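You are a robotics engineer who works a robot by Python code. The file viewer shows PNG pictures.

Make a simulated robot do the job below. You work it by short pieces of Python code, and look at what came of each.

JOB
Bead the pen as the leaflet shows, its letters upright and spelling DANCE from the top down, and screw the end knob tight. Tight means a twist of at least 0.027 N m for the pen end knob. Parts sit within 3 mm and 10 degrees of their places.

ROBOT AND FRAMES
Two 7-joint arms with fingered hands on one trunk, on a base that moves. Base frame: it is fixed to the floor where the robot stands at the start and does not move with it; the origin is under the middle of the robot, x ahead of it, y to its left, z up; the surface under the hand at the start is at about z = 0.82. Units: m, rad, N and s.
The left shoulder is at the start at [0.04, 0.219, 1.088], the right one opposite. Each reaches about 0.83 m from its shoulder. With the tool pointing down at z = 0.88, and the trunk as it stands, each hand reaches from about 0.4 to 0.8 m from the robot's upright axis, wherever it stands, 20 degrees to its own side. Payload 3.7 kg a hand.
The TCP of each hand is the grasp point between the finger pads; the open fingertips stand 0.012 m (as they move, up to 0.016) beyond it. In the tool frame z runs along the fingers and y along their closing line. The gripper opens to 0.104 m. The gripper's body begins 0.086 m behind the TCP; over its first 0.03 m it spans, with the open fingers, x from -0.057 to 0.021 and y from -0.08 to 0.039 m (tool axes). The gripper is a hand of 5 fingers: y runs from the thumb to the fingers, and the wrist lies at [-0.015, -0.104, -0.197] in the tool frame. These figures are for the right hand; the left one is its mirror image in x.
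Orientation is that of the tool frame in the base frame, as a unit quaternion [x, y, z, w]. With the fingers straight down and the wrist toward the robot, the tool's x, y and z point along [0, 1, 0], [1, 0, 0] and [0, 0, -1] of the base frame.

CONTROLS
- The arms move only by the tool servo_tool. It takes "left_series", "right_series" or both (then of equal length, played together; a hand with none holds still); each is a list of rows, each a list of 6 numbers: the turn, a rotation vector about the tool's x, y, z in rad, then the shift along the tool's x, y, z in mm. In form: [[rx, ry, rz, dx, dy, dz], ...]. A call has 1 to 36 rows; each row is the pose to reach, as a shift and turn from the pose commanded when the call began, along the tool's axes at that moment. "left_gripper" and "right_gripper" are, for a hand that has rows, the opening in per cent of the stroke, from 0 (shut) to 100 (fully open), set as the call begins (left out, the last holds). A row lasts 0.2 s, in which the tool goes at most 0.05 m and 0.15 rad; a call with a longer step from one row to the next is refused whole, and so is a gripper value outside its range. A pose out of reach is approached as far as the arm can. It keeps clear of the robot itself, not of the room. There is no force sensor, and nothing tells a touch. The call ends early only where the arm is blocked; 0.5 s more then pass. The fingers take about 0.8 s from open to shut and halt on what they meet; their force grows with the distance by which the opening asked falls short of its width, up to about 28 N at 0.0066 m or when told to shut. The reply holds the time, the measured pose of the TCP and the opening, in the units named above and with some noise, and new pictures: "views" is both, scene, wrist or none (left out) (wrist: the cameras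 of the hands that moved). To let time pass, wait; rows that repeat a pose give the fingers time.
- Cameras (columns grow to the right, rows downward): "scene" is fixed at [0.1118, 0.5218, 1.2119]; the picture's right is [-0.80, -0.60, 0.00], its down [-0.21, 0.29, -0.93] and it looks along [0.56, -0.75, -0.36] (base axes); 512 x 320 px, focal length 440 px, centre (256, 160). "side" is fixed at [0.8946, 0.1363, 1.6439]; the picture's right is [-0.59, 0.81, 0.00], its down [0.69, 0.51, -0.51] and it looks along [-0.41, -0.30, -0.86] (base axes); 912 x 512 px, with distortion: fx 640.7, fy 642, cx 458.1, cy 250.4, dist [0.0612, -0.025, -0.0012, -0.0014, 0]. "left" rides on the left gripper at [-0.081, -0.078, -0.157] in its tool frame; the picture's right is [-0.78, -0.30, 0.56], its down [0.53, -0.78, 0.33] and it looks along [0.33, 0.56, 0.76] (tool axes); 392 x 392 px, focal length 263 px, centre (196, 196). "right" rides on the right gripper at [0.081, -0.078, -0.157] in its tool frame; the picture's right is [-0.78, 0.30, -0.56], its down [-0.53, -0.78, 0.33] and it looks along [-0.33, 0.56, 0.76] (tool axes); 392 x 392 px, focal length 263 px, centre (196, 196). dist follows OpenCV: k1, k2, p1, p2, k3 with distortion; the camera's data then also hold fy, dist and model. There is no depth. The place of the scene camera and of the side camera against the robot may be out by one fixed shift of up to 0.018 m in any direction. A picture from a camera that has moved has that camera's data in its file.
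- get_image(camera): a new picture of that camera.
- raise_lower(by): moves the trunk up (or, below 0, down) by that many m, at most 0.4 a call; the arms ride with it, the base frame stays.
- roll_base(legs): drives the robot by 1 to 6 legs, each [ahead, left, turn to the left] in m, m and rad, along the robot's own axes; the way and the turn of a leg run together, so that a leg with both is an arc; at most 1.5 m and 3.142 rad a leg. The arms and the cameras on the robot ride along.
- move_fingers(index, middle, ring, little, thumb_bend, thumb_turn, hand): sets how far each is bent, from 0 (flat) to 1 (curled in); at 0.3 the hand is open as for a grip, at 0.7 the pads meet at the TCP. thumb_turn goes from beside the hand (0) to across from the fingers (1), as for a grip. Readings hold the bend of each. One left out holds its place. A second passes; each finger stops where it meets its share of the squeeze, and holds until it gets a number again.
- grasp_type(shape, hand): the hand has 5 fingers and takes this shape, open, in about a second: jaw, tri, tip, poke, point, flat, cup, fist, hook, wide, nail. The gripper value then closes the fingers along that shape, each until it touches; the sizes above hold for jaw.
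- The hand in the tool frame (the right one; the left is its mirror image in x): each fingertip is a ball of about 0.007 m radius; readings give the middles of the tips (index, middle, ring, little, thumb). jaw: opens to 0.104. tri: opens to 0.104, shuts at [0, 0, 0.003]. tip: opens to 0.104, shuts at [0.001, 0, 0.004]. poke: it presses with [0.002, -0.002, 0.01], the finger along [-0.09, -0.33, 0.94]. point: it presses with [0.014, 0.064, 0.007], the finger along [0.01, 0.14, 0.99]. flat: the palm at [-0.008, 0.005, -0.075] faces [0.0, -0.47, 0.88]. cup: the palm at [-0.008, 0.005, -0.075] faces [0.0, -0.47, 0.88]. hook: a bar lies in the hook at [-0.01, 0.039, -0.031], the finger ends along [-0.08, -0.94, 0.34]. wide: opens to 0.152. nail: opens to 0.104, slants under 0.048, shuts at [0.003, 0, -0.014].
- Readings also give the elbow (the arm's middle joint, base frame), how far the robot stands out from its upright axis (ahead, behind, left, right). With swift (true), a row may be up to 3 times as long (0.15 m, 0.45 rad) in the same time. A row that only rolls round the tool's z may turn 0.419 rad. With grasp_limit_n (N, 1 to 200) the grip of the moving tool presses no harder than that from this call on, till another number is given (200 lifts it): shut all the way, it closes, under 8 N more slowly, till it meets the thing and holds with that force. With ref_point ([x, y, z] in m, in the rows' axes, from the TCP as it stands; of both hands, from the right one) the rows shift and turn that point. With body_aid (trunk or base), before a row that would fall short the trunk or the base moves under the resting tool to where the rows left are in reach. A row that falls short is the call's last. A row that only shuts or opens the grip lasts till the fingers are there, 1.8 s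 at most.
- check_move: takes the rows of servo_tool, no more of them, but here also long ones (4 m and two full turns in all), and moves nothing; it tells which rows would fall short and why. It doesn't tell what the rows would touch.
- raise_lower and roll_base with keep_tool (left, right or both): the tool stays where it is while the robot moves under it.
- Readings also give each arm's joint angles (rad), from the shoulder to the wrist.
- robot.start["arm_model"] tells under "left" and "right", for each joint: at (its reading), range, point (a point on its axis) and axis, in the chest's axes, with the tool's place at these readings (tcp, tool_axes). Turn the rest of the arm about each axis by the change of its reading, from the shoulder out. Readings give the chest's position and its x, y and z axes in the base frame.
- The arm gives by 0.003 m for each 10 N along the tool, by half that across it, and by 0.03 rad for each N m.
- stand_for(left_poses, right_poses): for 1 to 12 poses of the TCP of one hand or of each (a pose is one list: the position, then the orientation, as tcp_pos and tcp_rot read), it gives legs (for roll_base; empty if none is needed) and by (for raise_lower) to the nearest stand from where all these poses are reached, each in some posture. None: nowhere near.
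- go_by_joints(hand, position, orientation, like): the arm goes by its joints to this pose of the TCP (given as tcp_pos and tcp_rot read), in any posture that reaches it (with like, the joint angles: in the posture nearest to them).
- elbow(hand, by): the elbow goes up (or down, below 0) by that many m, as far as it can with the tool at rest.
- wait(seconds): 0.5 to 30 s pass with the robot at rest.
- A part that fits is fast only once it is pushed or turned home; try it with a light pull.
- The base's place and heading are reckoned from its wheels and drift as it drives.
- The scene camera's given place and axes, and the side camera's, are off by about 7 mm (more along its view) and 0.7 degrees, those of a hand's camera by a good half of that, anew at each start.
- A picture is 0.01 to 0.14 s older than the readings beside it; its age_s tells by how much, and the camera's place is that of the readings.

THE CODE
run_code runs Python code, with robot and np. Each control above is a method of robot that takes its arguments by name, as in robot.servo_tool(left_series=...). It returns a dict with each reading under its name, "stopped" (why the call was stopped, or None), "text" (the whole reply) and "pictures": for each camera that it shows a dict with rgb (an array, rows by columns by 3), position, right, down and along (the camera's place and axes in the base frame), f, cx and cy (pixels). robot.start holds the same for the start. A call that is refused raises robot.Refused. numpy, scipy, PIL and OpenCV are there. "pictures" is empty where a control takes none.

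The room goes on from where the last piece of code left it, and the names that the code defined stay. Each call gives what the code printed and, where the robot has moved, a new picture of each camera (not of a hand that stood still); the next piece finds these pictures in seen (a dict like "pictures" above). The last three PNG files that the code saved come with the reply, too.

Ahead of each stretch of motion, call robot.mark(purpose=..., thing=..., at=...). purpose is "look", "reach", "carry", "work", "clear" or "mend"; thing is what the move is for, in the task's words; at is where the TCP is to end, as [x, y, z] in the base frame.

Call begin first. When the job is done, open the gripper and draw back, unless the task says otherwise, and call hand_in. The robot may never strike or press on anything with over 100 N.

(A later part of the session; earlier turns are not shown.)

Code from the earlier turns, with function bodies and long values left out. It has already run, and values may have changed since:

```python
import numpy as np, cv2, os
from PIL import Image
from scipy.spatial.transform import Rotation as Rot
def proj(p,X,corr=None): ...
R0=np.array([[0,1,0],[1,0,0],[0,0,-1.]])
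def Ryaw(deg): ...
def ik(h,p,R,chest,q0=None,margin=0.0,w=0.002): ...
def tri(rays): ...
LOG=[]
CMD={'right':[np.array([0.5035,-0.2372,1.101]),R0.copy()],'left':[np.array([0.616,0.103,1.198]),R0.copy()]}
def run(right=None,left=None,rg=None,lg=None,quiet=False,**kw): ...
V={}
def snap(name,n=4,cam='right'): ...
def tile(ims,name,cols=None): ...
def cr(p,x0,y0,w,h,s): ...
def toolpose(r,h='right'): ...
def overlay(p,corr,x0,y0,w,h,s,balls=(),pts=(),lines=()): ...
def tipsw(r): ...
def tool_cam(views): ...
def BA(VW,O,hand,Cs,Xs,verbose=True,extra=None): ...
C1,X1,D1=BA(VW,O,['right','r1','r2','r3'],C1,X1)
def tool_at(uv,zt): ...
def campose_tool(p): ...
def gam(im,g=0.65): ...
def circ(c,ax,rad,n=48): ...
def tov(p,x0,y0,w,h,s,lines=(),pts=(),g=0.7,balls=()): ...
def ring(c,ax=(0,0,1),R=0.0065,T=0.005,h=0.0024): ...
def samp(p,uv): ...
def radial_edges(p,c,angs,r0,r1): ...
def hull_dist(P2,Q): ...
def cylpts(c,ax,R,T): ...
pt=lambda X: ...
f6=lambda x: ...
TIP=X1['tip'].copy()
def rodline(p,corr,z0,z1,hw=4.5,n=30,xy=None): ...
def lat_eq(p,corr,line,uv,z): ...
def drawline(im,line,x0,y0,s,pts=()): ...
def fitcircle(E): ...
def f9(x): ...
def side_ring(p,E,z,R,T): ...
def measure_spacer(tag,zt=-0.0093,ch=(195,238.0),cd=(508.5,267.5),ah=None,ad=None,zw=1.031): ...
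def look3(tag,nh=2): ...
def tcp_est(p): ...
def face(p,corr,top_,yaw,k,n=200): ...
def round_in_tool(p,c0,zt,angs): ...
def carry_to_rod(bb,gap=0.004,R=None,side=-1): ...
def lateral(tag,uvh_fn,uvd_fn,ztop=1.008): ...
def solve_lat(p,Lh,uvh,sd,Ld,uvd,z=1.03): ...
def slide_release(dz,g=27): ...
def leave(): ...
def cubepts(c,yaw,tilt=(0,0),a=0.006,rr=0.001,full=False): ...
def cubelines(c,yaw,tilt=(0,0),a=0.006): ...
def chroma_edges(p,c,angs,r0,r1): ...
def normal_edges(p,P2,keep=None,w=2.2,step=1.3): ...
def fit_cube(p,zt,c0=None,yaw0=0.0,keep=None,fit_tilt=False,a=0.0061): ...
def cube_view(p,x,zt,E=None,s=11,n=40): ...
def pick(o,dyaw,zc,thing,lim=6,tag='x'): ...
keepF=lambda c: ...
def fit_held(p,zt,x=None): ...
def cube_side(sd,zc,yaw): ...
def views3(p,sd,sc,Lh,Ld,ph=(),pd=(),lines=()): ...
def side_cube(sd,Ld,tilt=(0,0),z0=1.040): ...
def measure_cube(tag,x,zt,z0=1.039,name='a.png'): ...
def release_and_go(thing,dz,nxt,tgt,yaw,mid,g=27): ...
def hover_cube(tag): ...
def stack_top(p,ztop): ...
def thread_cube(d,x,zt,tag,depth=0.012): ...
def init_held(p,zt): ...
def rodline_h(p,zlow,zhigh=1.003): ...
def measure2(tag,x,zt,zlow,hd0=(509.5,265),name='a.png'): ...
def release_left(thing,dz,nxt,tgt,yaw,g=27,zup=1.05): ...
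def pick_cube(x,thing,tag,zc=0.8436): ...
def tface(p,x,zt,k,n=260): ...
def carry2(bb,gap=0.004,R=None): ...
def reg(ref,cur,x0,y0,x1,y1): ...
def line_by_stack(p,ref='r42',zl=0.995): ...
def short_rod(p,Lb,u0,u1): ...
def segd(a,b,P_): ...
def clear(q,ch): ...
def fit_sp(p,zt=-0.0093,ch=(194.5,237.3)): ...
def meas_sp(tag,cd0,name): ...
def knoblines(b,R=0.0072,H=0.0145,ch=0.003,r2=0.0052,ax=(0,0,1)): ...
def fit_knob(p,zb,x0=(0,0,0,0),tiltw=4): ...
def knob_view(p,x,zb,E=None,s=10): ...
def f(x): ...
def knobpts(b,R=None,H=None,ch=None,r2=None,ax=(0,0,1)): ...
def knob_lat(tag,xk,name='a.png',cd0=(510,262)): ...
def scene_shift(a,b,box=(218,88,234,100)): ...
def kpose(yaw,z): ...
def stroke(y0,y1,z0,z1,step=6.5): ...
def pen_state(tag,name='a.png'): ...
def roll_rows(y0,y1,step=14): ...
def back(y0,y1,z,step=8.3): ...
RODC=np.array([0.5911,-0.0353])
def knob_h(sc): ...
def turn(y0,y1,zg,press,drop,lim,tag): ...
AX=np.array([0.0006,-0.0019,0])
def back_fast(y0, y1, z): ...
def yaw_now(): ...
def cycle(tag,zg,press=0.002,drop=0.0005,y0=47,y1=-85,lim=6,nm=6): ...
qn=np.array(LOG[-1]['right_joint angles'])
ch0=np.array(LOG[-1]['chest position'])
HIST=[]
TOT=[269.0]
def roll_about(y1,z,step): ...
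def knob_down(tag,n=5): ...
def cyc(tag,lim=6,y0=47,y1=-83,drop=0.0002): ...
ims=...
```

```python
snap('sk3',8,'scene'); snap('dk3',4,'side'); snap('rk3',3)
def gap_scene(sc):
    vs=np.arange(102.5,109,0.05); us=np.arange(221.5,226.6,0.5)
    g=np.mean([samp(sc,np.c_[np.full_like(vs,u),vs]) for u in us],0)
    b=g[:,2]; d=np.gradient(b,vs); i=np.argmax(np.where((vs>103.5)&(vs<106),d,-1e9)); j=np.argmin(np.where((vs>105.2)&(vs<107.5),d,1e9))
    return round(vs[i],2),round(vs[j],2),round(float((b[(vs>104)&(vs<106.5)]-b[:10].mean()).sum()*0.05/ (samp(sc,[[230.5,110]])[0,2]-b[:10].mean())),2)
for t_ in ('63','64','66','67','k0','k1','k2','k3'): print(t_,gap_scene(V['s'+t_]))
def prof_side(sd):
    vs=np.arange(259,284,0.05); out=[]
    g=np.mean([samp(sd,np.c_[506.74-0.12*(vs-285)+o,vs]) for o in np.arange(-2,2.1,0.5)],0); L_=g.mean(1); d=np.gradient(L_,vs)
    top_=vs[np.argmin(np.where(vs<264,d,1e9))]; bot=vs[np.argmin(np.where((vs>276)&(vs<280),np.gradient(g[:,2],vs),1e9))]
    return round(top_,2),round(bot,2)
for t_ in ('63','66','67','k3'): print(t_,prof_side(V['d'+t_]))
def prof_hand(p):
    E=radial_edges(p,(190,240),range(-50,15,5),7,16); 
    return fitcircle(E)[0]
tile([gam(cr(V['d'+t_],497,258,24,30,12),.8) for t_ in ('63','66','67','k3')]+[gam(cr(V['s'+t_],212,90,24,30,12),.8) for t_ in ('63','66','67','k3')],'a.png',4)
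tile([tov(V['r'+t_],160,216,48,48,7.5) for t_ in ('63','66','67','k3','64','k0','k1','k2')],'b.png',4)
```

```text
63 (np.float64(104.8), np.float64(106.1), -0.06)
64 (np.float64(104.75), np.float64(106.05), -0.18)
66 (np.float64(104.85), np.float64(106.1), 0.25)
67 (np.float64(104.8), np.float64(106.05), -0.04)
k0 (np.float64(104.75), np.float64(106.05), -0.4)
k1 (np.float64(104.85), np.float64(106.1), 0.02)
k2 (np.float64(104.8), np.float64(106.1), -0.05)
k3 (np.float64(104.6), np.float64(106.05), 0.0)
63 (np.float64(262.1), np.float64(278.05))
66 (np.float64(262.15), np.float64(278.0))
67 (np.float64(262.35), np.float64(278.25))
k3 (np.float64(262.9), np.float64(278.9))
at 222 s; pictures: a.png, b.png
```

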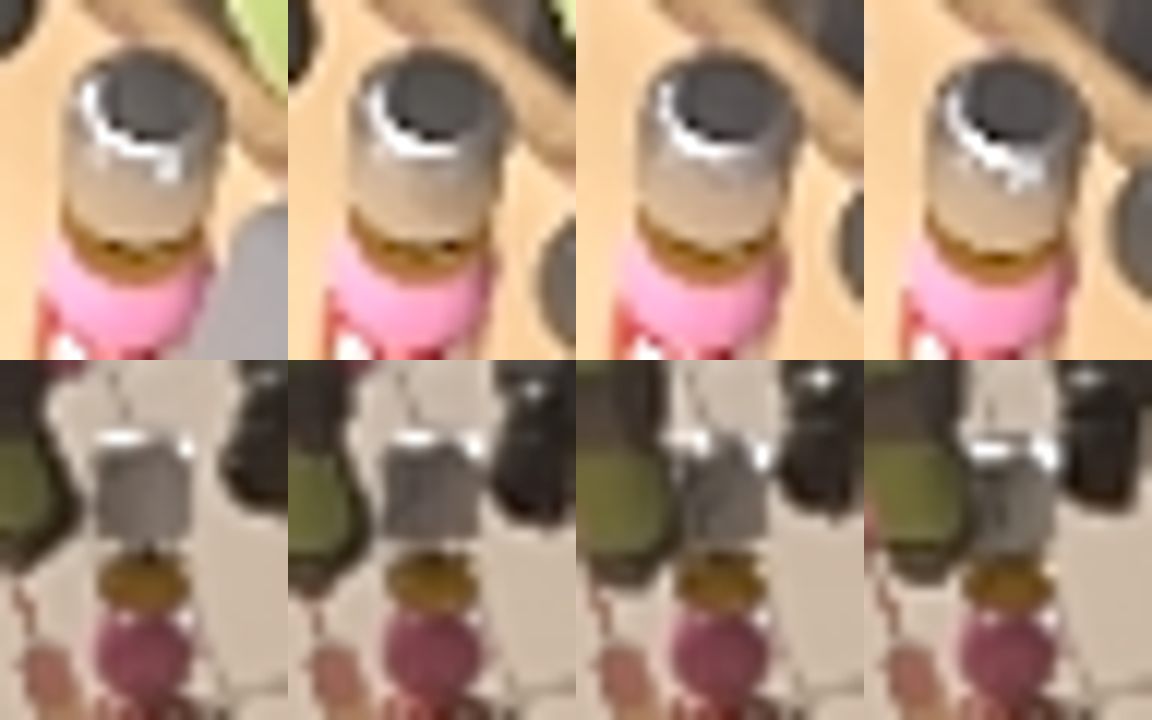

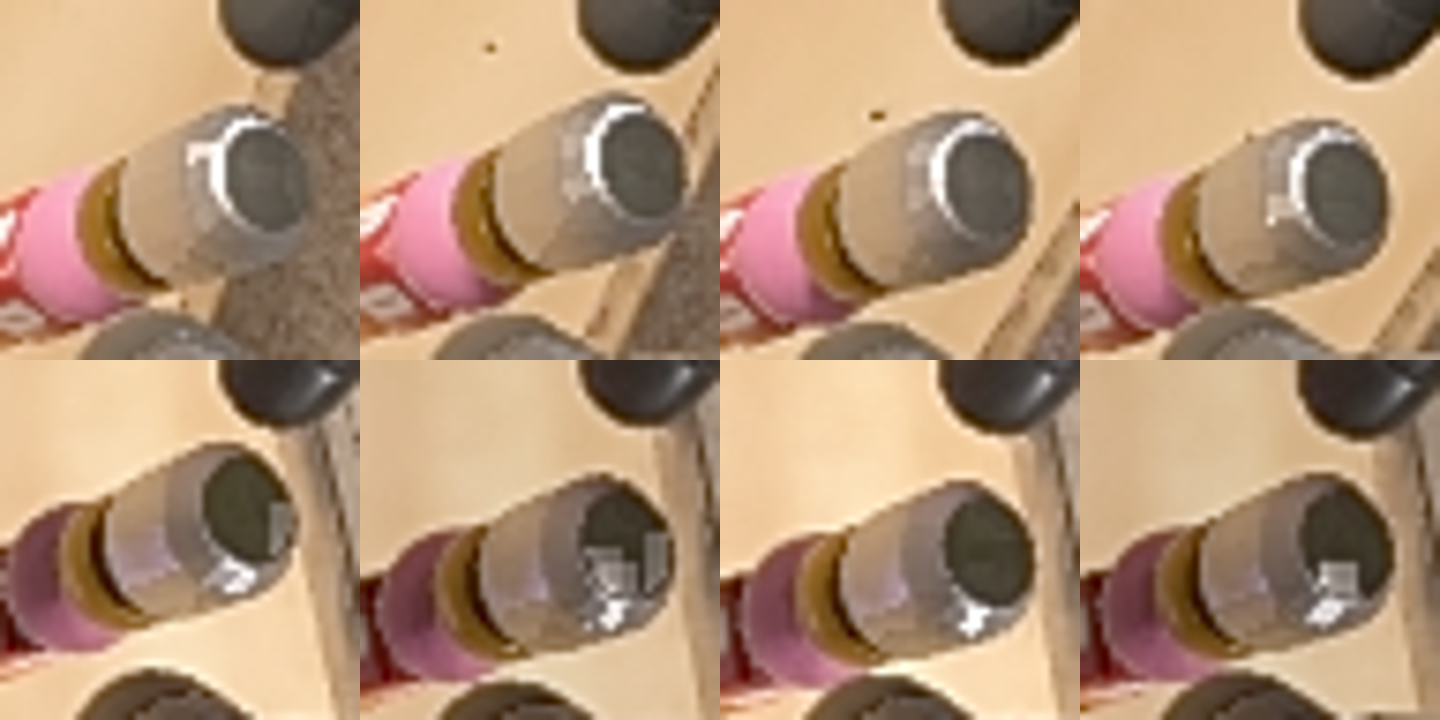

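```python
def axis_edges(p):
    # knob silhouette fit (free along-axis), then edges along the pen's axis in the picture
    vp=proj(p,np.r_[TIP[:2],-1e4],C1['right'])
    best=None
    g=p['rgb'].astype(float); yel=np.clip((g[:,:,0]+g[:,:,1])/2-2.2*g[:,:,2],0,None); yel[:228]=0; yel[258:]=0; yel[:,:165]=0; yel[:,184:]=0
    pk=np.clip((g[:,:,0]+g[:,:,2])/2-1.12*g[:,:,1],0,None); pk[:228]=0; pk[265:]=0; pk[:,:162]=0; pk[:,182:]=0
    yy,xx=np.mgrid[:392,:392]+0.5; m=pk>0.3*pk.max(); c=np.array([xx[m].mean(),yy[m].mean()])
    d=c-vp; d/=np.linalg.norm(d); nn=np.array([-d[1],d[0]])
    ss=np.arange(-6,40,0.05); v=np.mean([samp(p,c+o*nn+ss[:,None]*d) for o in np.arange(-2,2.1,0.5)],0)
    return ss,v
import io
ims=[]
for t_ in ('64','k0','k1','k2','63','66','67','k3'):
    ss,v=axis_edges(V['r'+t_]); b=v[:,2]; db=np.gradient(b,ss); 
    e1=ss[np.argmin(np.where(ss<9,db,1e9))]; e2=ss[np.argmax(np.where((ss>e1+2)&(ss<e1+9),db,-1e9))]
    L_=v.mean(1); dl=np.gradient(L_,ss); e3=ss[np.argmax(np.where((ss>e1+27)&(ss<e1+34),np.abs(dl),-1e9))]
    print(t_,'pink|spacer',round(e1,2),'knob bottom +',round(e2-e1,2),'knob far edge +',round(e3-e1,2))
def leaf(p,c,ang,w=30,h=100,s=7):
    im=Image.fromarray(gam(p['rgb'],.8)).resize((392*s,392*s),Image.BICUBIC).rotate(ang,center=(c[0]*s,c[1]*s),resample=Image.BICUBIC)
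    return im.crop((int((c[0]-w/2)*s),int((c[1]-h/2)*s),int((c[0]+w/2)*s),int((c[1]+h/2)*s)))
tile([leaf(V['r40'],(152,27),47),leaf(V['r26'],(239,90),42),leaf(V['r21'],(276,78),48),leaf(V['r61'],(100,120),5),leaf(V['r48'],(315,117),35)],'a.png')
```

```text
64 pink|spacer 4.6 knob bottom + 4.6 knob far edge + 30.5
k0 pink|spacer 5.4 knob bottom + 4.45 knob far edge + 30.75
k1 pink|spacer 5.55 knob bottom + 4.15 knob far edge + 30.3
k2 pink|spacer 5.55 knob bottom + 4.1 knob far edge + 30.25
63 pink|spacer 3.35 knob bottom + 6.05 knob far edge + 31.95
66 pink|spacer 3.85 knob bottom + 6.05 knob far edge + 32.3
67 pink|spacer 3.2 knob bottom + 5.95 knob far edge + 32.3
k3 pink|spacer 3.5 knob bottom + 5.55 knob far edge + 31.6
at 222 s; pictures: a.png
```

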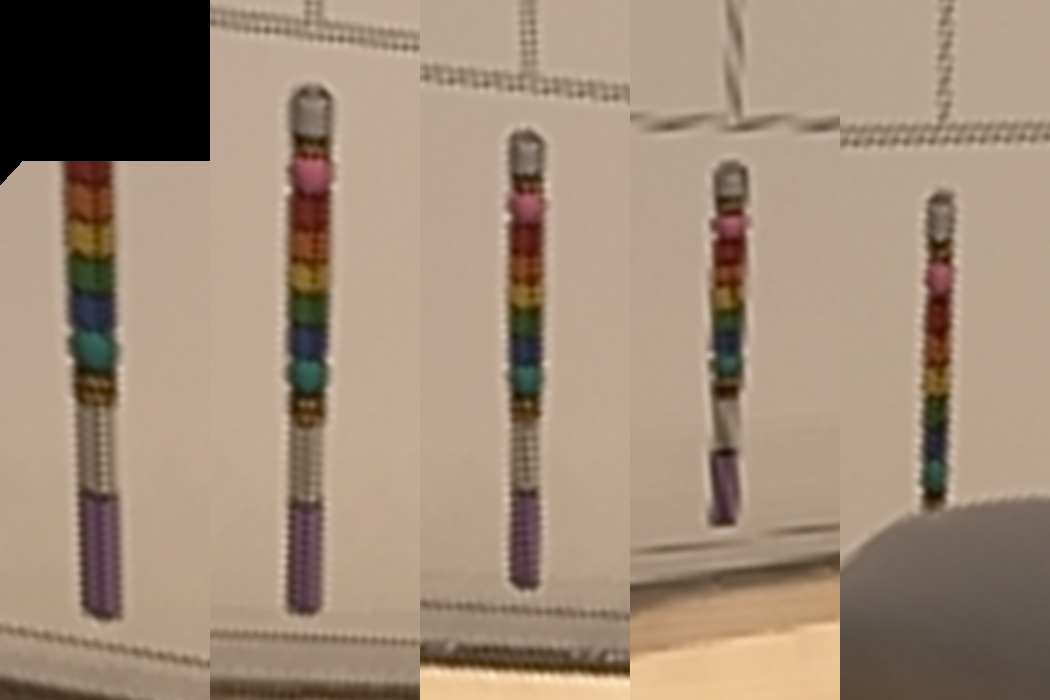

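```python
r=roll_about(47,None,14)
p=snap('rk4',3); sc0=snap('sk4',5,'scene')
r=run([(CMD['right'][0],CMD['right'][1])],rg=0,grasp_limit_n=6,quiet=True); pg=snap('rk4g',2); scg=snap('sk4g',4,'scene')
p0,Rc=CMD['right'][0].copy(),CMD['right'][1].copy()
r=run([(p0+[0,0,0.0012],Rc),(p0+[0,0,0.0022],Rc)])
pl_=snap('rk4p',2); scp=snap('sk4p',4,'scene')
print('stack',reg(scg,scp,218,112,231,150),'barrel',reg(scg,scp,219,160,232,182),'knob',reg(scg,scp,220,94,228,104),'holder',reg(scg,scp,214,186,238,204))
tile([tov(pg,150,216,58,48,7),tov(pl_,150,216,58,48,7),gam(cr(scg,208,90,32,32,10.5),.7),gam(cr(scp,208,90,32,32,10.5),.7)],'a.png')
```

```text
t 226.9 stopped None
right [ 0.5938 -0.0343  1.0272] rpy [ 0.13  0.3  47.04] w 0.0094 q [1.929, 0.543, -1.632, 1.597, -1.424, 1.065, -2.866]
  tips [[0.0008, 0.0101, 0.0035], [-0.0085, -0.0029, -0.0574], [-0.0247, -0.0056, -0.0639], [-0.0358, -0.007, -0.0702], [-0.0001, -0.0139, 0.0026]] bend [0.67, 1.0, 1.0, 1.0, 0.65, 1.0]
  chest [0.0708, 0.0015, 1.0877] base [0.0656, -0.0005, -0.003] elbow [0.3733, -0.3653, 1.1845]
  meas-cmd mm [1.  0.  0.7]
stack [-0.1337 -0.8292] barrel [-0.0089 -0.0803] knob [ 0.0016 -0.9875] holder [0.0021 0.011 ]
at 227 s; pictures: scene, right, side, a.png
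```

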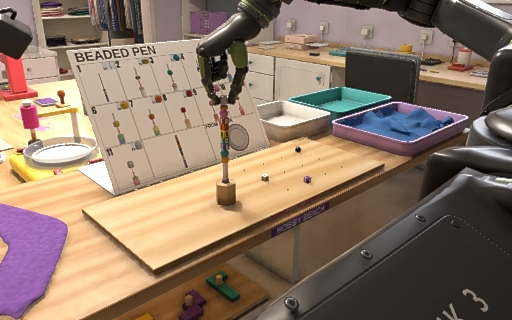

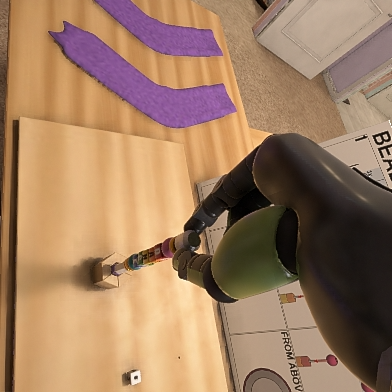

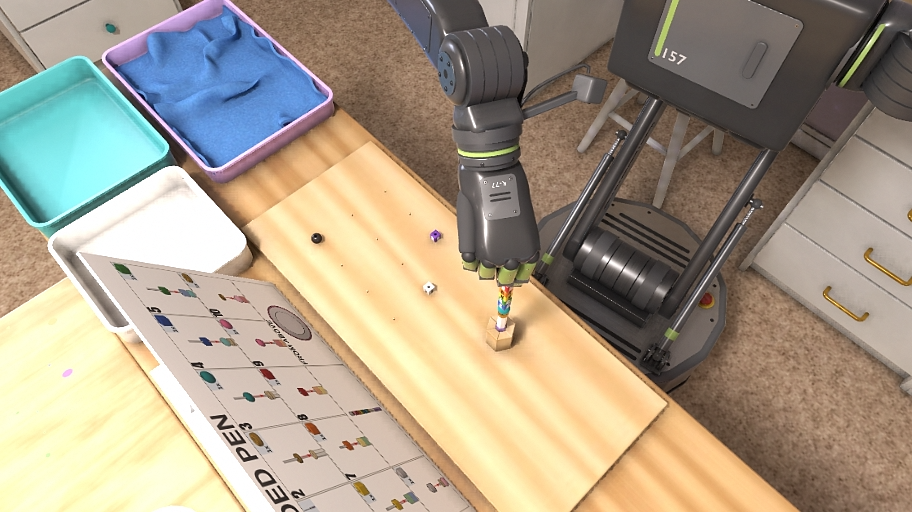

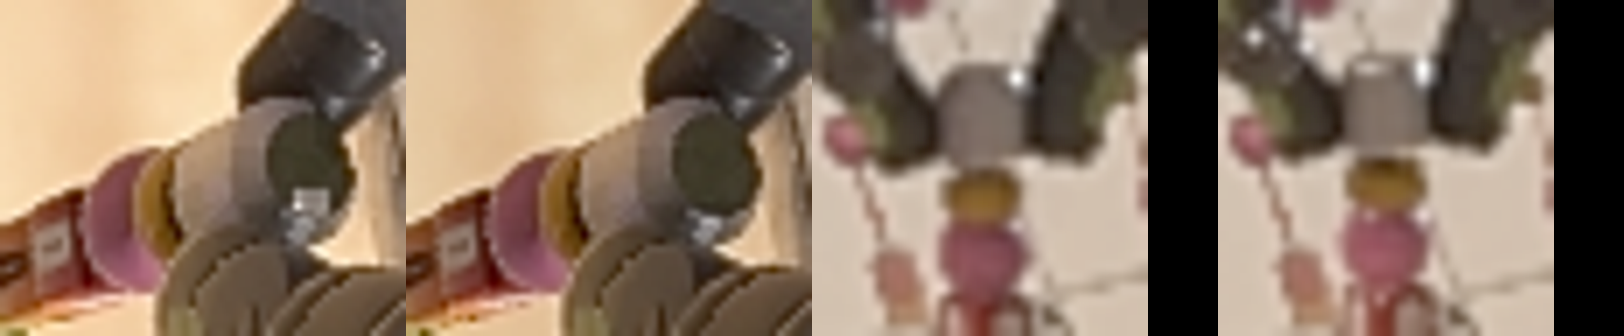

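```python
def hand_gap(p):
    ss,v=axis_edges(p); b=v[:,2]; db=np.gradient(b,ss)
    e1=ss[np.argmin(np.where(ss<9,db,1e9))]; e2=ss[np.argmax(np.where((ss>e1+0.8)&(ss<e1+9),db,-1e9))]
    dl=np.gradient(v.mean(1),ss); e3=ss[np.argmax(np.where((ss>e1+24)&(ss<e1+34),np.abs(dl),-1e9))]
    return round(float(e2-e1),2),round(float(e3-e1),2)
def finish_stroke(tag,y0,y1,zs,z1):
    r=run(stroke(y0,y1,zs,z1,step=8.3),quiet=True); TOT[0]+=y0-y1
    pb=snap('r'+tag+'e',1); se=snap('s'+tag+'e',1,'scene'); de=snap('d'+tag+'e',1,'side'); l1=reg(V['s58'],se,218,112,231,135); l2=reg(V['d58'],de,497,296,511,322)
    tips=(r['right_fingertips'][0],r['right_fingertips'][4]); we=r['right_width']; st=r['stopped']
    r=run([(CMD['right'][0],CMD['right'][1])],rg=25,quiet=True)
    p=snap('r'+tag+'o',2); sd=snap('d'+tag+'o',2,'side')
    print(tag,'t',r['time_s'],'turned',TOT[0],'hand gap',hand_gap(p),'side top',float(prof_side(sd)[0]),'z %.4f'%z1,'w',we,'lean',l1.round(2),l2.round(2),'tips',tips)
    if st or abs(l1[0])>1.3 or abs(l2[0])>1.6: return None
    return [tov(pb,160,216,48,48,5),tov(p,160,216,48,48,5)]
def cyc2(tag,lim=6,y0=47,y1=-83,drop=0.00025):
    r=roll_about(y0,None,14)
    sc=snap('s'+tag,2,'scene'); lean0=reg(V['s58'],sc,218,112,231,135); zg=CMD['right'][0][2]
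    if abs(lean0[0])>0.6 or r['stopped']: print('pen moved',lean0); return None
    r=run([(CMD['right'][0],CMD['right'][1])],rg=0,grasp_limit_n=lim,quiet=True)
    o=finish_stroke(tag,y0,y1,zg,zg-drop)
    return None if o is None else [gam(cr(sc,212,90,24,24,10),.7)]+o
run([(p0,Rc)],quiet=True)
ims=[]; o=finish_stroke('k4',47,-83,p0[2],p0[2]-0.0002)
for i in range(5,9):
    if o is None: break
    o=cyc2('k%d'%i)
    if o: ims+=o
if ims: tile(ims,'a.png',6)
```

```text
k4 t 232.6 turned 789.0 hand gap (5.6, 31.7) side top 262.9 z 1.0241 w 0.0095 lean [-0.22  0.  ] [-0.09  0.04] tips ([0.0008, 0.0101, 0.0035], [-0.0001, -0.0139, 0.0026])
k5 t 241.6 turned 919.0 hand gap (5.55, 31.7) side top 263.0 z 1.0238 w 0.008 lean [ 0.07 -0.04] [ 0.02 -0.1 ] tips ([0.0003, 0.0108, 0.0051], [0.0005, -0.0149, 0.0027])
k6 t 250.8 turned 1049.0 hand gap (5.3, 31.45) side top 263.0 z 1.0236 w 0.009 lean [-0.11 -0.01] [0.01 0.01] tips ([0.0015, 0.0094, 0.0046], [0.0006, -0.0151, 0.0027])
k7 t 260.3 turned 1179.0 hand gap (5.3, 31.25) side top 263.05 z 1.0233 w 0.0103 lean [ 0.11 -0.05] [-0.56 -0.21] tips ([0.0006, 0.0118, 0.004], [0.0, -0.0128, 0.0035])
k8 t 269.4 turned 1309.0 hand gap (5.25, 31.35) side top 263.2 z 1.0231 w 0.0116 lean [ 0.21 -0.13] [-0.32 -0.23] tips ([0.0011, 0.0112, 0.0042], [0.0, -0.0138, 0.0022])
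at 269 s; pictures: scene, right, side, a.png
```

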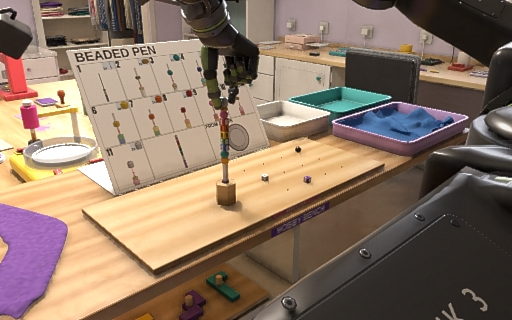

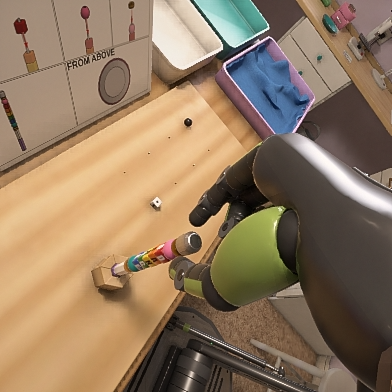

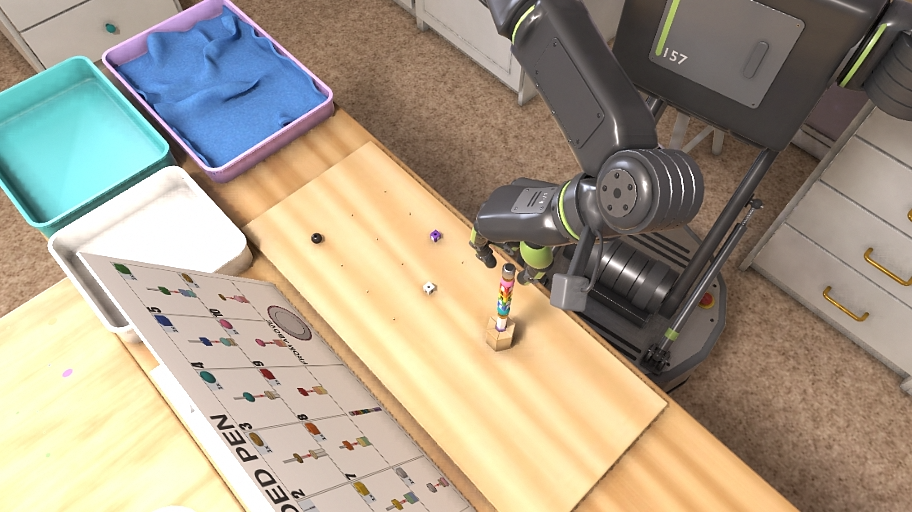

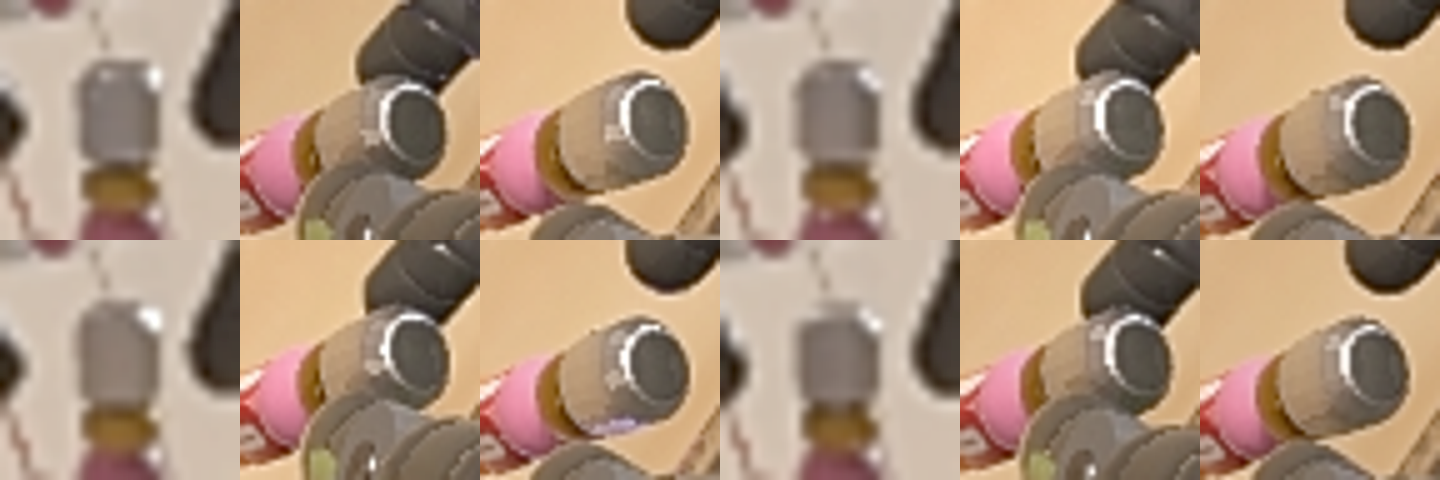

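```python
ims=[]
for i in range(9,15):
    o=cyc2('k%d'%i,drop=0.00012)
    if o is None: break
    ims+=o[::2]
if ims: tile(ims,'a.png',6)
```

```text
k9 t 278.7 turned 1439.0 hand gap (5.25, 31.1) side top 263.65 z 1.0230 w 0.0046 lean [-3.7   0.01] [-0.24  3.07] tips ([0.0022, 0.0047, 0.0031], [-0.0018, -0.0096, 0.0007])
at 279 s; pictures: scene, side
```

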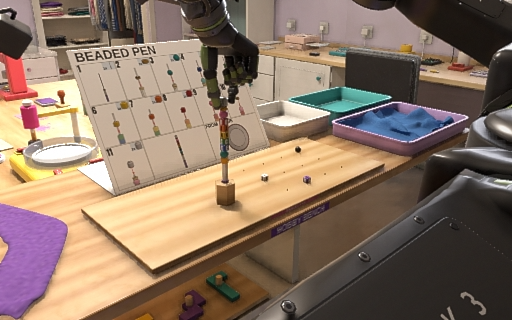

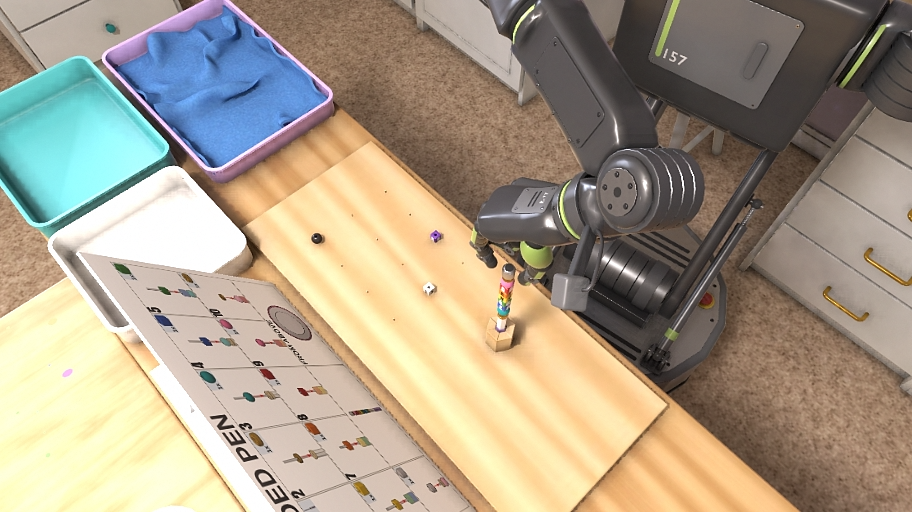

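```python
sc=snap('sq',5,'scene'); sd=snap('dq',3,'side'); p=snap('rq',3)
for nm,box in dict(holder=(487,320,515,348),white=(420,279,440,298),black=(307,229,327,248),purple=(426,227,446,246),corner=(655,392,680,418),tray=(230,240,255,270),leaflet=(262,298,318,345),stack=(497,296,511,322)).items():
    print(nm,'at end',reg(V['dk8o'],V['dk9e'],*box).round(2),'now',reg(V['dk8o'],sd,*box).round(2),'vs start',reg(V['d58'],sd,*box).round(2))
print('scene holder',reg(V['s58'],V['sk9e'],214,186,238,204),reg(V['s58'],sc,214,186,238,204),'stack',reg(V['s58'],sc,218,112,231,135))
tile([tov(V['rk9e'],145,205,72,66,6),gam(cr(V['dk9e'],485,252,44,44,9),.8),gam(cr(V['sk9e'],200,84,44,44,9),.8),tov(p,145,205,72,66,6),gam(cr(sd,485,252,44,44,9),.8),gam(cr(sc,200,84,44,44,9),.8)],'a.png',3)
tile([gam(cr(V['sk9e'],200,85,50,125,6),.8),gam(cr(sc,200,85,50,125,6),.8),gam(cr(V['s58'],200,85,50,125,6),.8),gam(cr(sd,478,255,50,100,7.5),.8),gam(cr(V['dk8o'],478,255,50,100,7.5),.8)],'b.png')
```

```text
holder at end [-0.04  0.99] now [-0.    0.13] vs start [-0.11  0.73]
white at end [0.03 0.28] now [0.01 0.28] vs start [0.01 0.28]
black at end [0.18 0.12] now [0.18 0.15] vs start [0.15 0.12]
purple at end [0.16 0.65] now [0.17 0.65] vs start [0.16 0.66]
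corner at end [0.06 0.93] now [0.11 0.83] vs start [0.11 0.89]
tray at end [-0.  0.] now [0. 0.] vs start [ 0.01 -0.  ]
leaflet at end [-0.    0.01] now [-0.    0.01] vs start [-0.01  0.01]
stack at end [-0.18  3.07] now [0.01 0.69] vs start [0.01 0.64]
scene holder [-0.6362 -0.0868] [-0.6147 -0.0551] stack [-0.2956  0.02  ]
at 279 s; pictures: a.png, b.png
```

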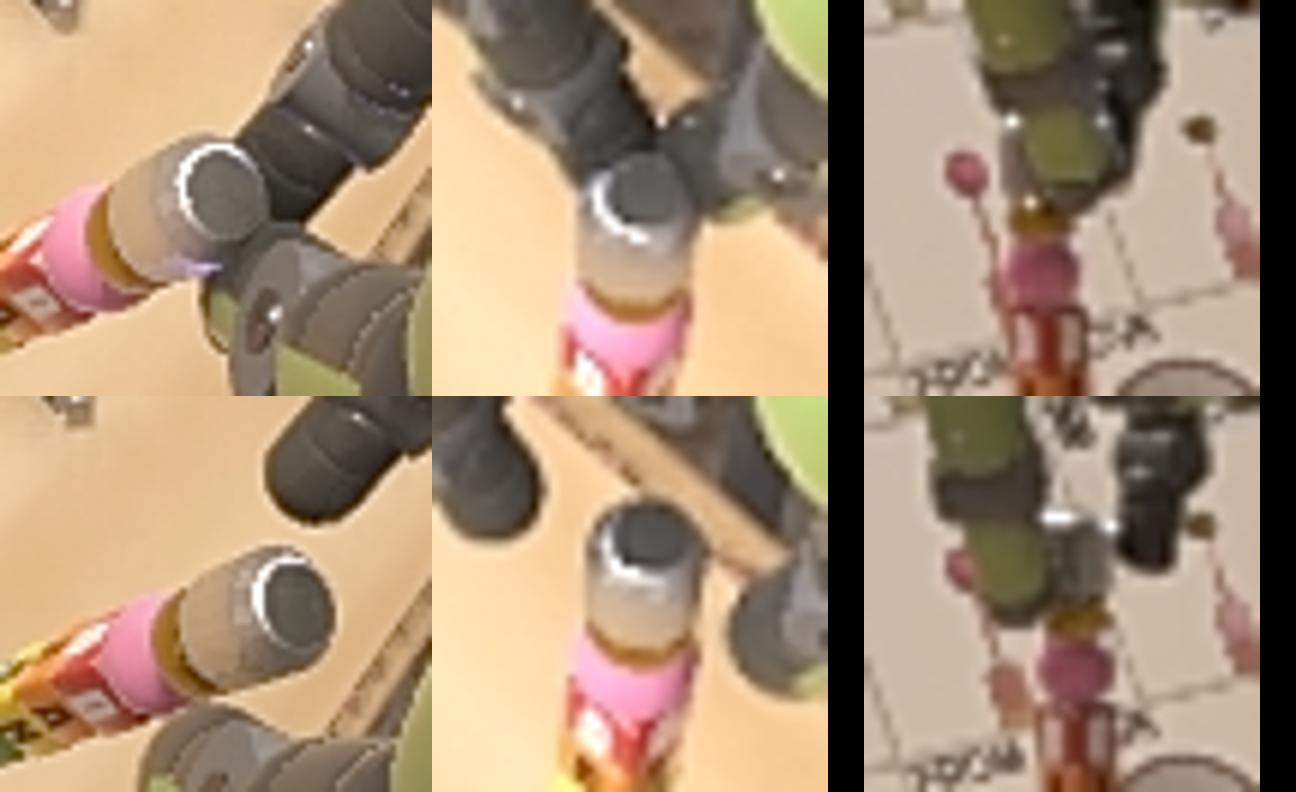

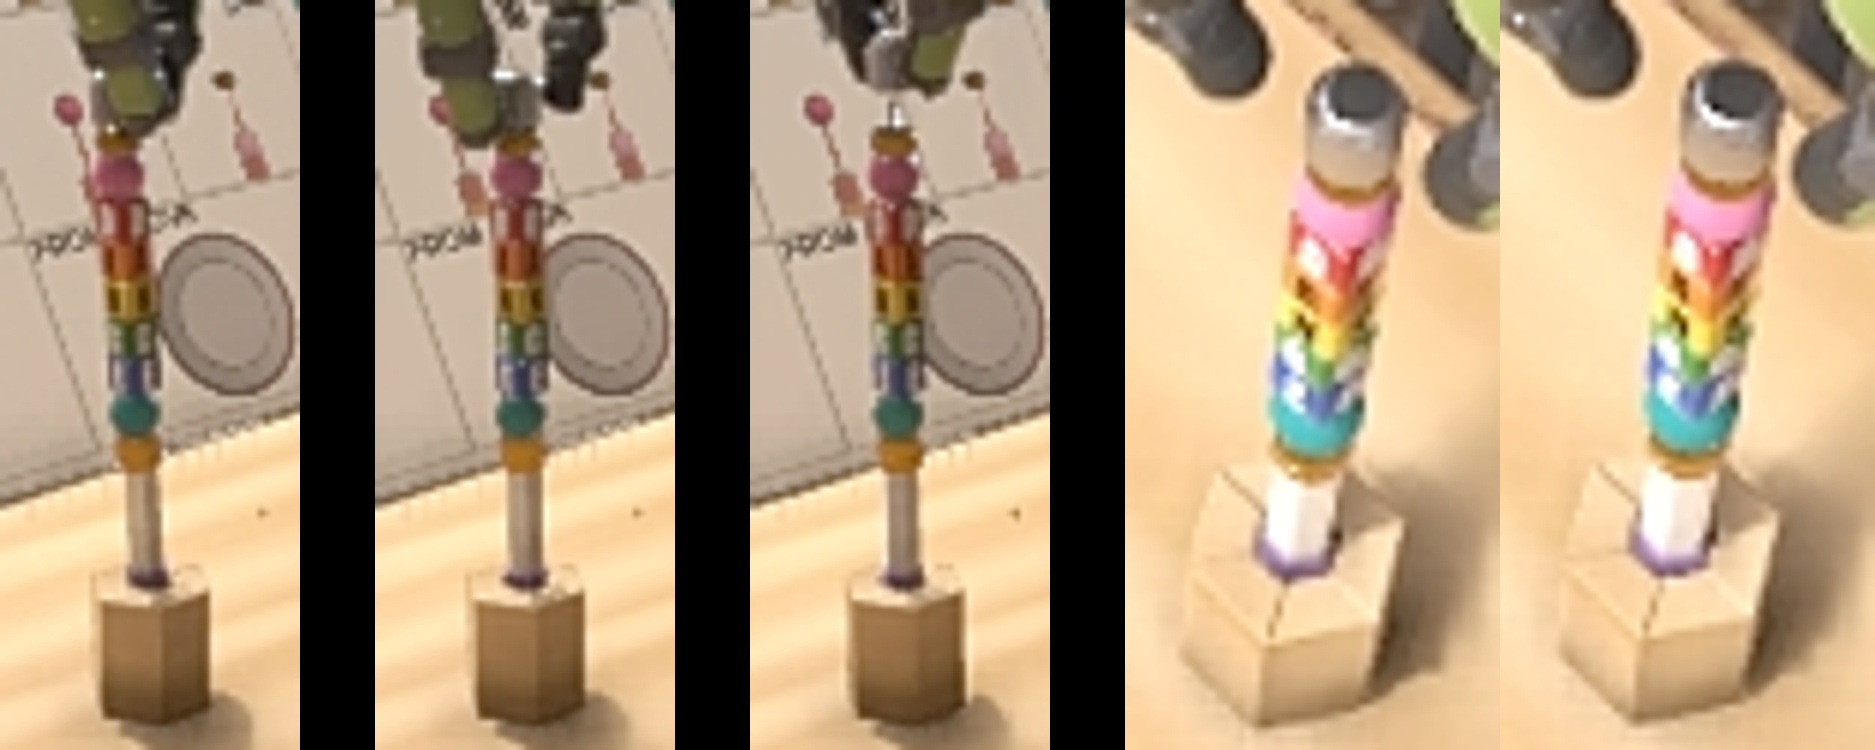

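```python
robot.mark(purpose='work',thing='tighten the pen end knob',at=[0.592,-0.035,1.024])
RODC=np.array([0.59185,-0.03495]); AX=np.array([0.0001,-0.0017,0]); zf=1.0238
r=run(back_fast(-83,-45,zf),quiet=True)
pre=snap('rT0',3); dpre=snap('dT0',4,'side')
r=run([(CMD['right'][0],CMD['right'][1])],rg=0,grasp_limit_n=6)
g0=snap('rT1',3); s0=snap('sT1',2,'scene'); d0=snap('dT1',2,'side')
def fing(p,ref):
    a=reg(ref,p,192,214,212,227); b=reg(ref,p,172,252,196,272); k=reg(ref,p,186,232,203,246)
    M=np.linalg.inv(np.array([[-1.15,0.42],[-0.75,-1.1]]))
    return 'index mm',(M@a).round(2),'thumb',(M@b).round(2),'knob',(M@k).round(2)
ims=[tov(pre,160,208,60,66,5),tov(g0,160,208,60,66,5)]
y=-45
for i in range(2):
    r=run([kpose(y-2.5,zf),kpose(y-5,zf)],quiet=True); y-=5
    p=snap('rT%d'%(i+2),2); sd=snap('dT%d'%(i+2),1,'side'); sc=snap('sT%d'%(i+2),1,'scene')
    print(y,fing(p,g0),'w',r['right_width'],r['right_fingertips'][0],r['right_fingertips'][4],'pen',reg(s0,sc,218,112,231,135).round(2),reg(d0,sd,497,296,511,322).round(2)); ims.append(tov(p,160,208,60,66,5))
tile(ims,'a.png')
```

```text
t 281.6 stopped None
right [ 0.5917 -0.0366  1.0253] rpy [ -0.19  -0.17 -45.08] w 0.0116 q [2.117, 0.126, -1.869, 1.436, -1.592, 1.716, -1.169]
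  tips [[0.0008, 0.0129, 0.0037], [-0.0093, -0.0035, -0.0507], [-0.0251, -0.0063, -0.059], [-0.0348, -0.0086, -0.0666], [0.001, -0.0114, 0.0032]] bend [0.66, 0.95, 0.98, 0.99, 0.66, 1.0]
  chest [0.0705, 0.0023, 1.0864] base [0.0656, -0.0005, -0.003] elbow [0.3793, -0.2391, 1.2493]
  meas-cmd mm [-1.3 -0.4  1.5]
-50 ('index mm', array([-0.05, -0.03]), 'thumb', array([ 0.01, -0.03]), 'knob', array([-0.01, -0.05])) w 0.01 [0.0008, 0.0129, 0.0037] [0.0003, -0.0121, 0.0032] pen [-0.06 -0.  ] [-0.05  0.  ]
-55 ('index mm', array([ 0.01, -0.37]), 'thumb', array([-0.23,  0.03]), 'knob', array([-0.28, -0.62])) w 0.0083 [0.0008, 0.0129, 0.0037] [-0.0009, -0.0118, 0.0035] pen [ 0.17 -0.03] [-0.09 -0.14]
at 283 s; pictures: scene, right, side, a.png
```

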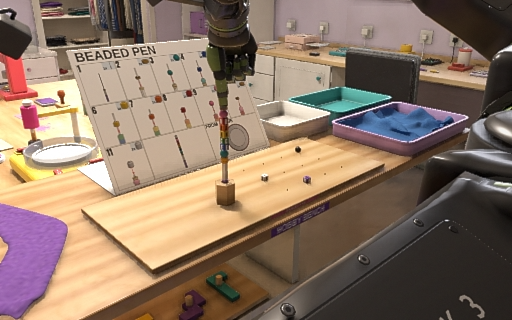

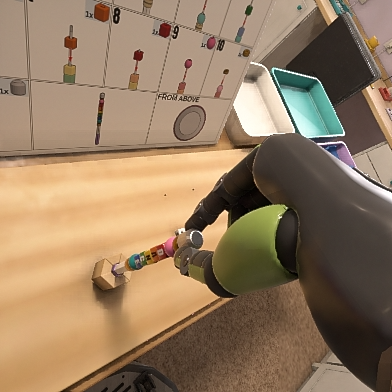

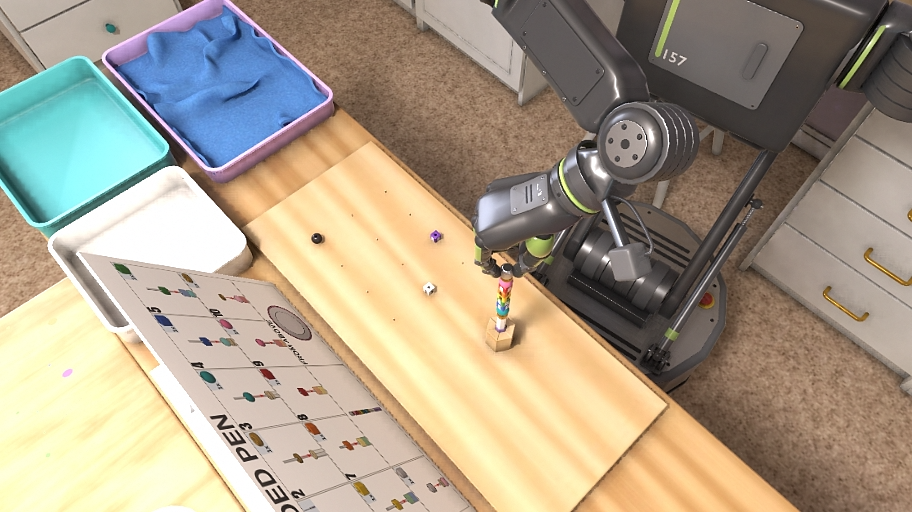

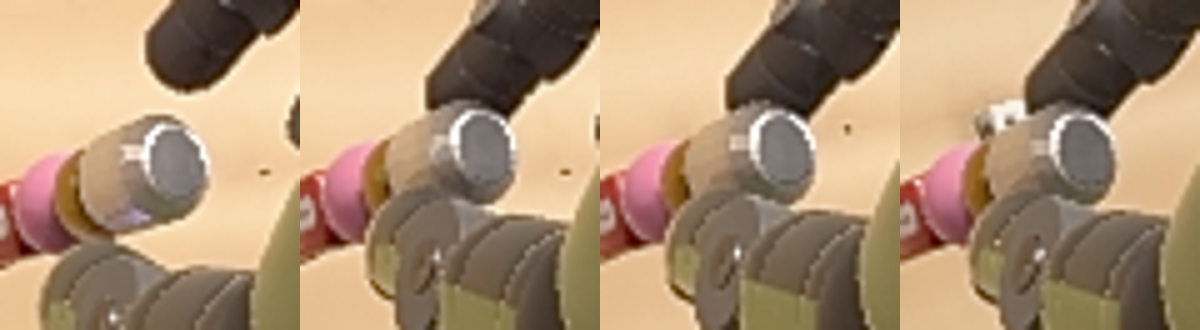

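```python
ims=[]; bar=[gam(cr(dpre,488,308,28,30,8),1.0),gam(cr(V['dT3'],488,308,28,30,8),1.0)]
for i in range(2,6):
    r=run([kpose(y-3,zf),kpose(y-6,zf)],quiet=True); y-=6
    p=snap('rT%d'%(i+2),2); sd=snap('dT%d'%(i+2),1,'side'); sc=snap('sT%d'%(i+2),1,'scene')
    f_=fing(p,g0); l1=reg(s0,sc,218,112,231,135); l2=reg(d0,sd,497,296,511,322)
    print(y,f_,'w',r['right_width'],r['right_fingertips'][0],r['right_fingertips'][4],'pen',l1.round(2),l2.round(2)); ims.append(tov(p,160,208,60,66,5)); bar.append(gam(cr(sd,488,308,28,30,8),1.0))
    if abs(f_[5][0])>1.3 or abs(l1[0])>0.9 or np.abs(l2).max()>1.1: break
tile(ims,'a.png'); tile(bar,'b.png')
```

```text
-61 ('index mm', array([-0.12, -0.32]), 'thumb', array([-0.96, -0.22]), 'knob', array([-0.36, -0.76])) w 0.0081 [0.0008, 0.0129, 0.0037] [-0.0015, -0.0123, 0.0028] pen [ 0.28 -0.02] [-0.05 -0.33]
-67 ('index mm', array([ 0.21, -1.18]), 'thumb', array([-0.93, -0.32]), 'knob', array([-0.32, -0.73])) w 0.0085 [0.0008, 0.0129, 0.0037] [-0.0015, -0.0123, 0.0028] pen [ 0.32 -0.06] [-0.15 -0.29]
-73 ('index mm', array([-6.84, 16.68]), 'thumb', array([-0.76, -0.48]), 'knob', array([-0.34, -0.82])) w 0.0085 [0.0008, 0.0129, 0.0037] [-0.0015, -0.0123, 0.0028] pen [ 0.25 -0.04] [-0.17 -0.11]
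-79 ('index mm', array([-0.3 , -0.76]), 'thumb', array([ 0.34, -1.04]), 'knob', array([ 0.14, -1.6 ])) w 0.0089 [0.001, 0.0104, 0.0037] [-0.0005, -0.0131, 0.0032] pen [0.02 0.01] [-0.01 -0.02]
at 287 s; pictures: scene, right, side, a.png, b.png
```

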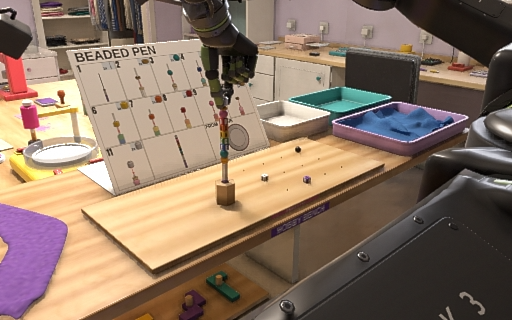

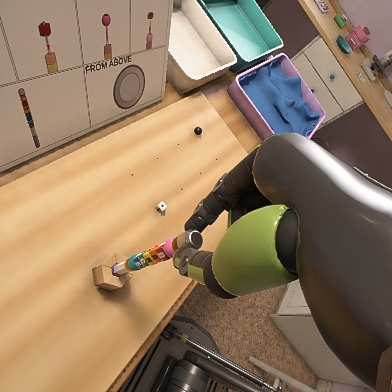

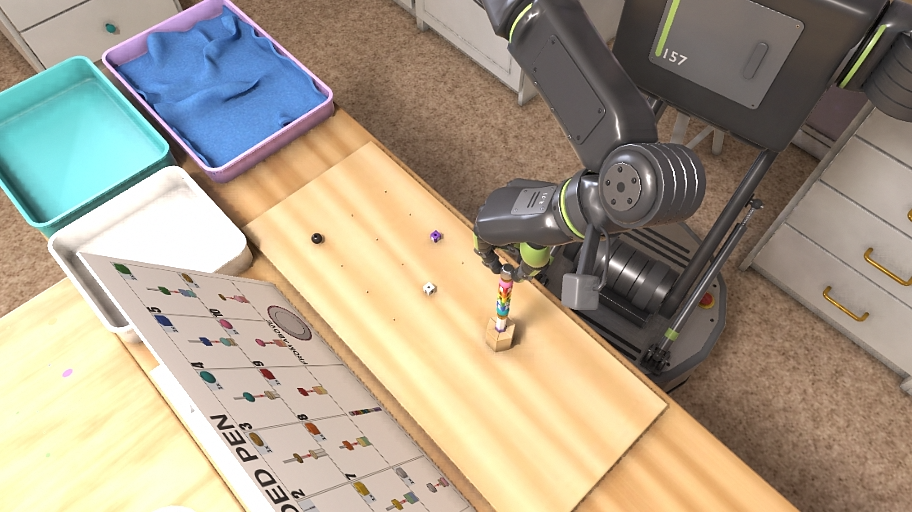

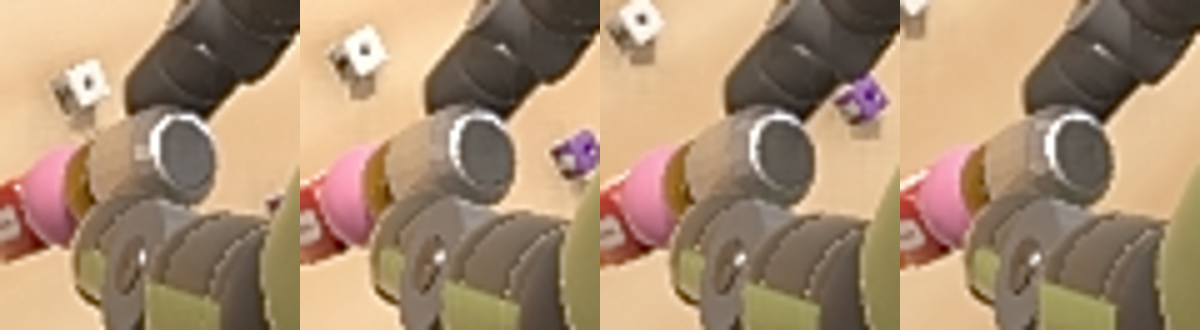

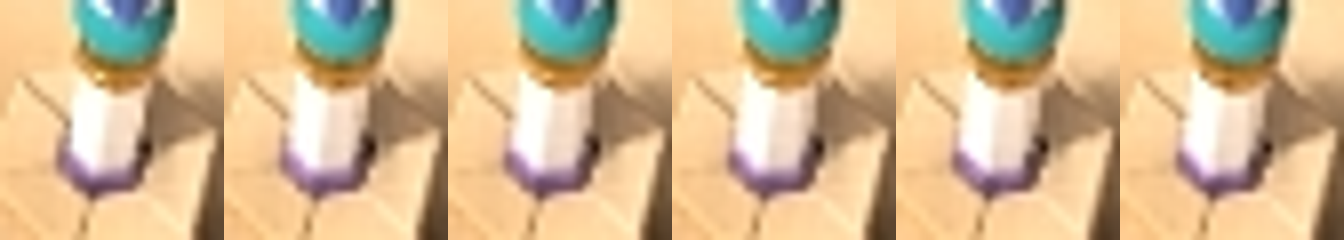

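```python
def kz(sd,s=12): return np.array(cr(sd,499,260,20,20,s))
tile([kz(V[k]) for k in ('dq','dT0','dT1','dT2','dT3','dT4','dT5','dT6','dT7')],'a.png',5)
tile([kz(V[k]) for k in ('d63','d66','d67','dk3','dk4o','dk5o','dk6o','dk7o','dk8o','dk9o')],'b.png',5)
tile([tov(V[k],172,224,36,36,9,g=1.0) for k in ('rT0','rT1','rT2','rT3','rT4','rT5','rT6','rT7')],'c.png',4)
```

```text
at 287 s; pictures: a.png, b.png, c.png
```

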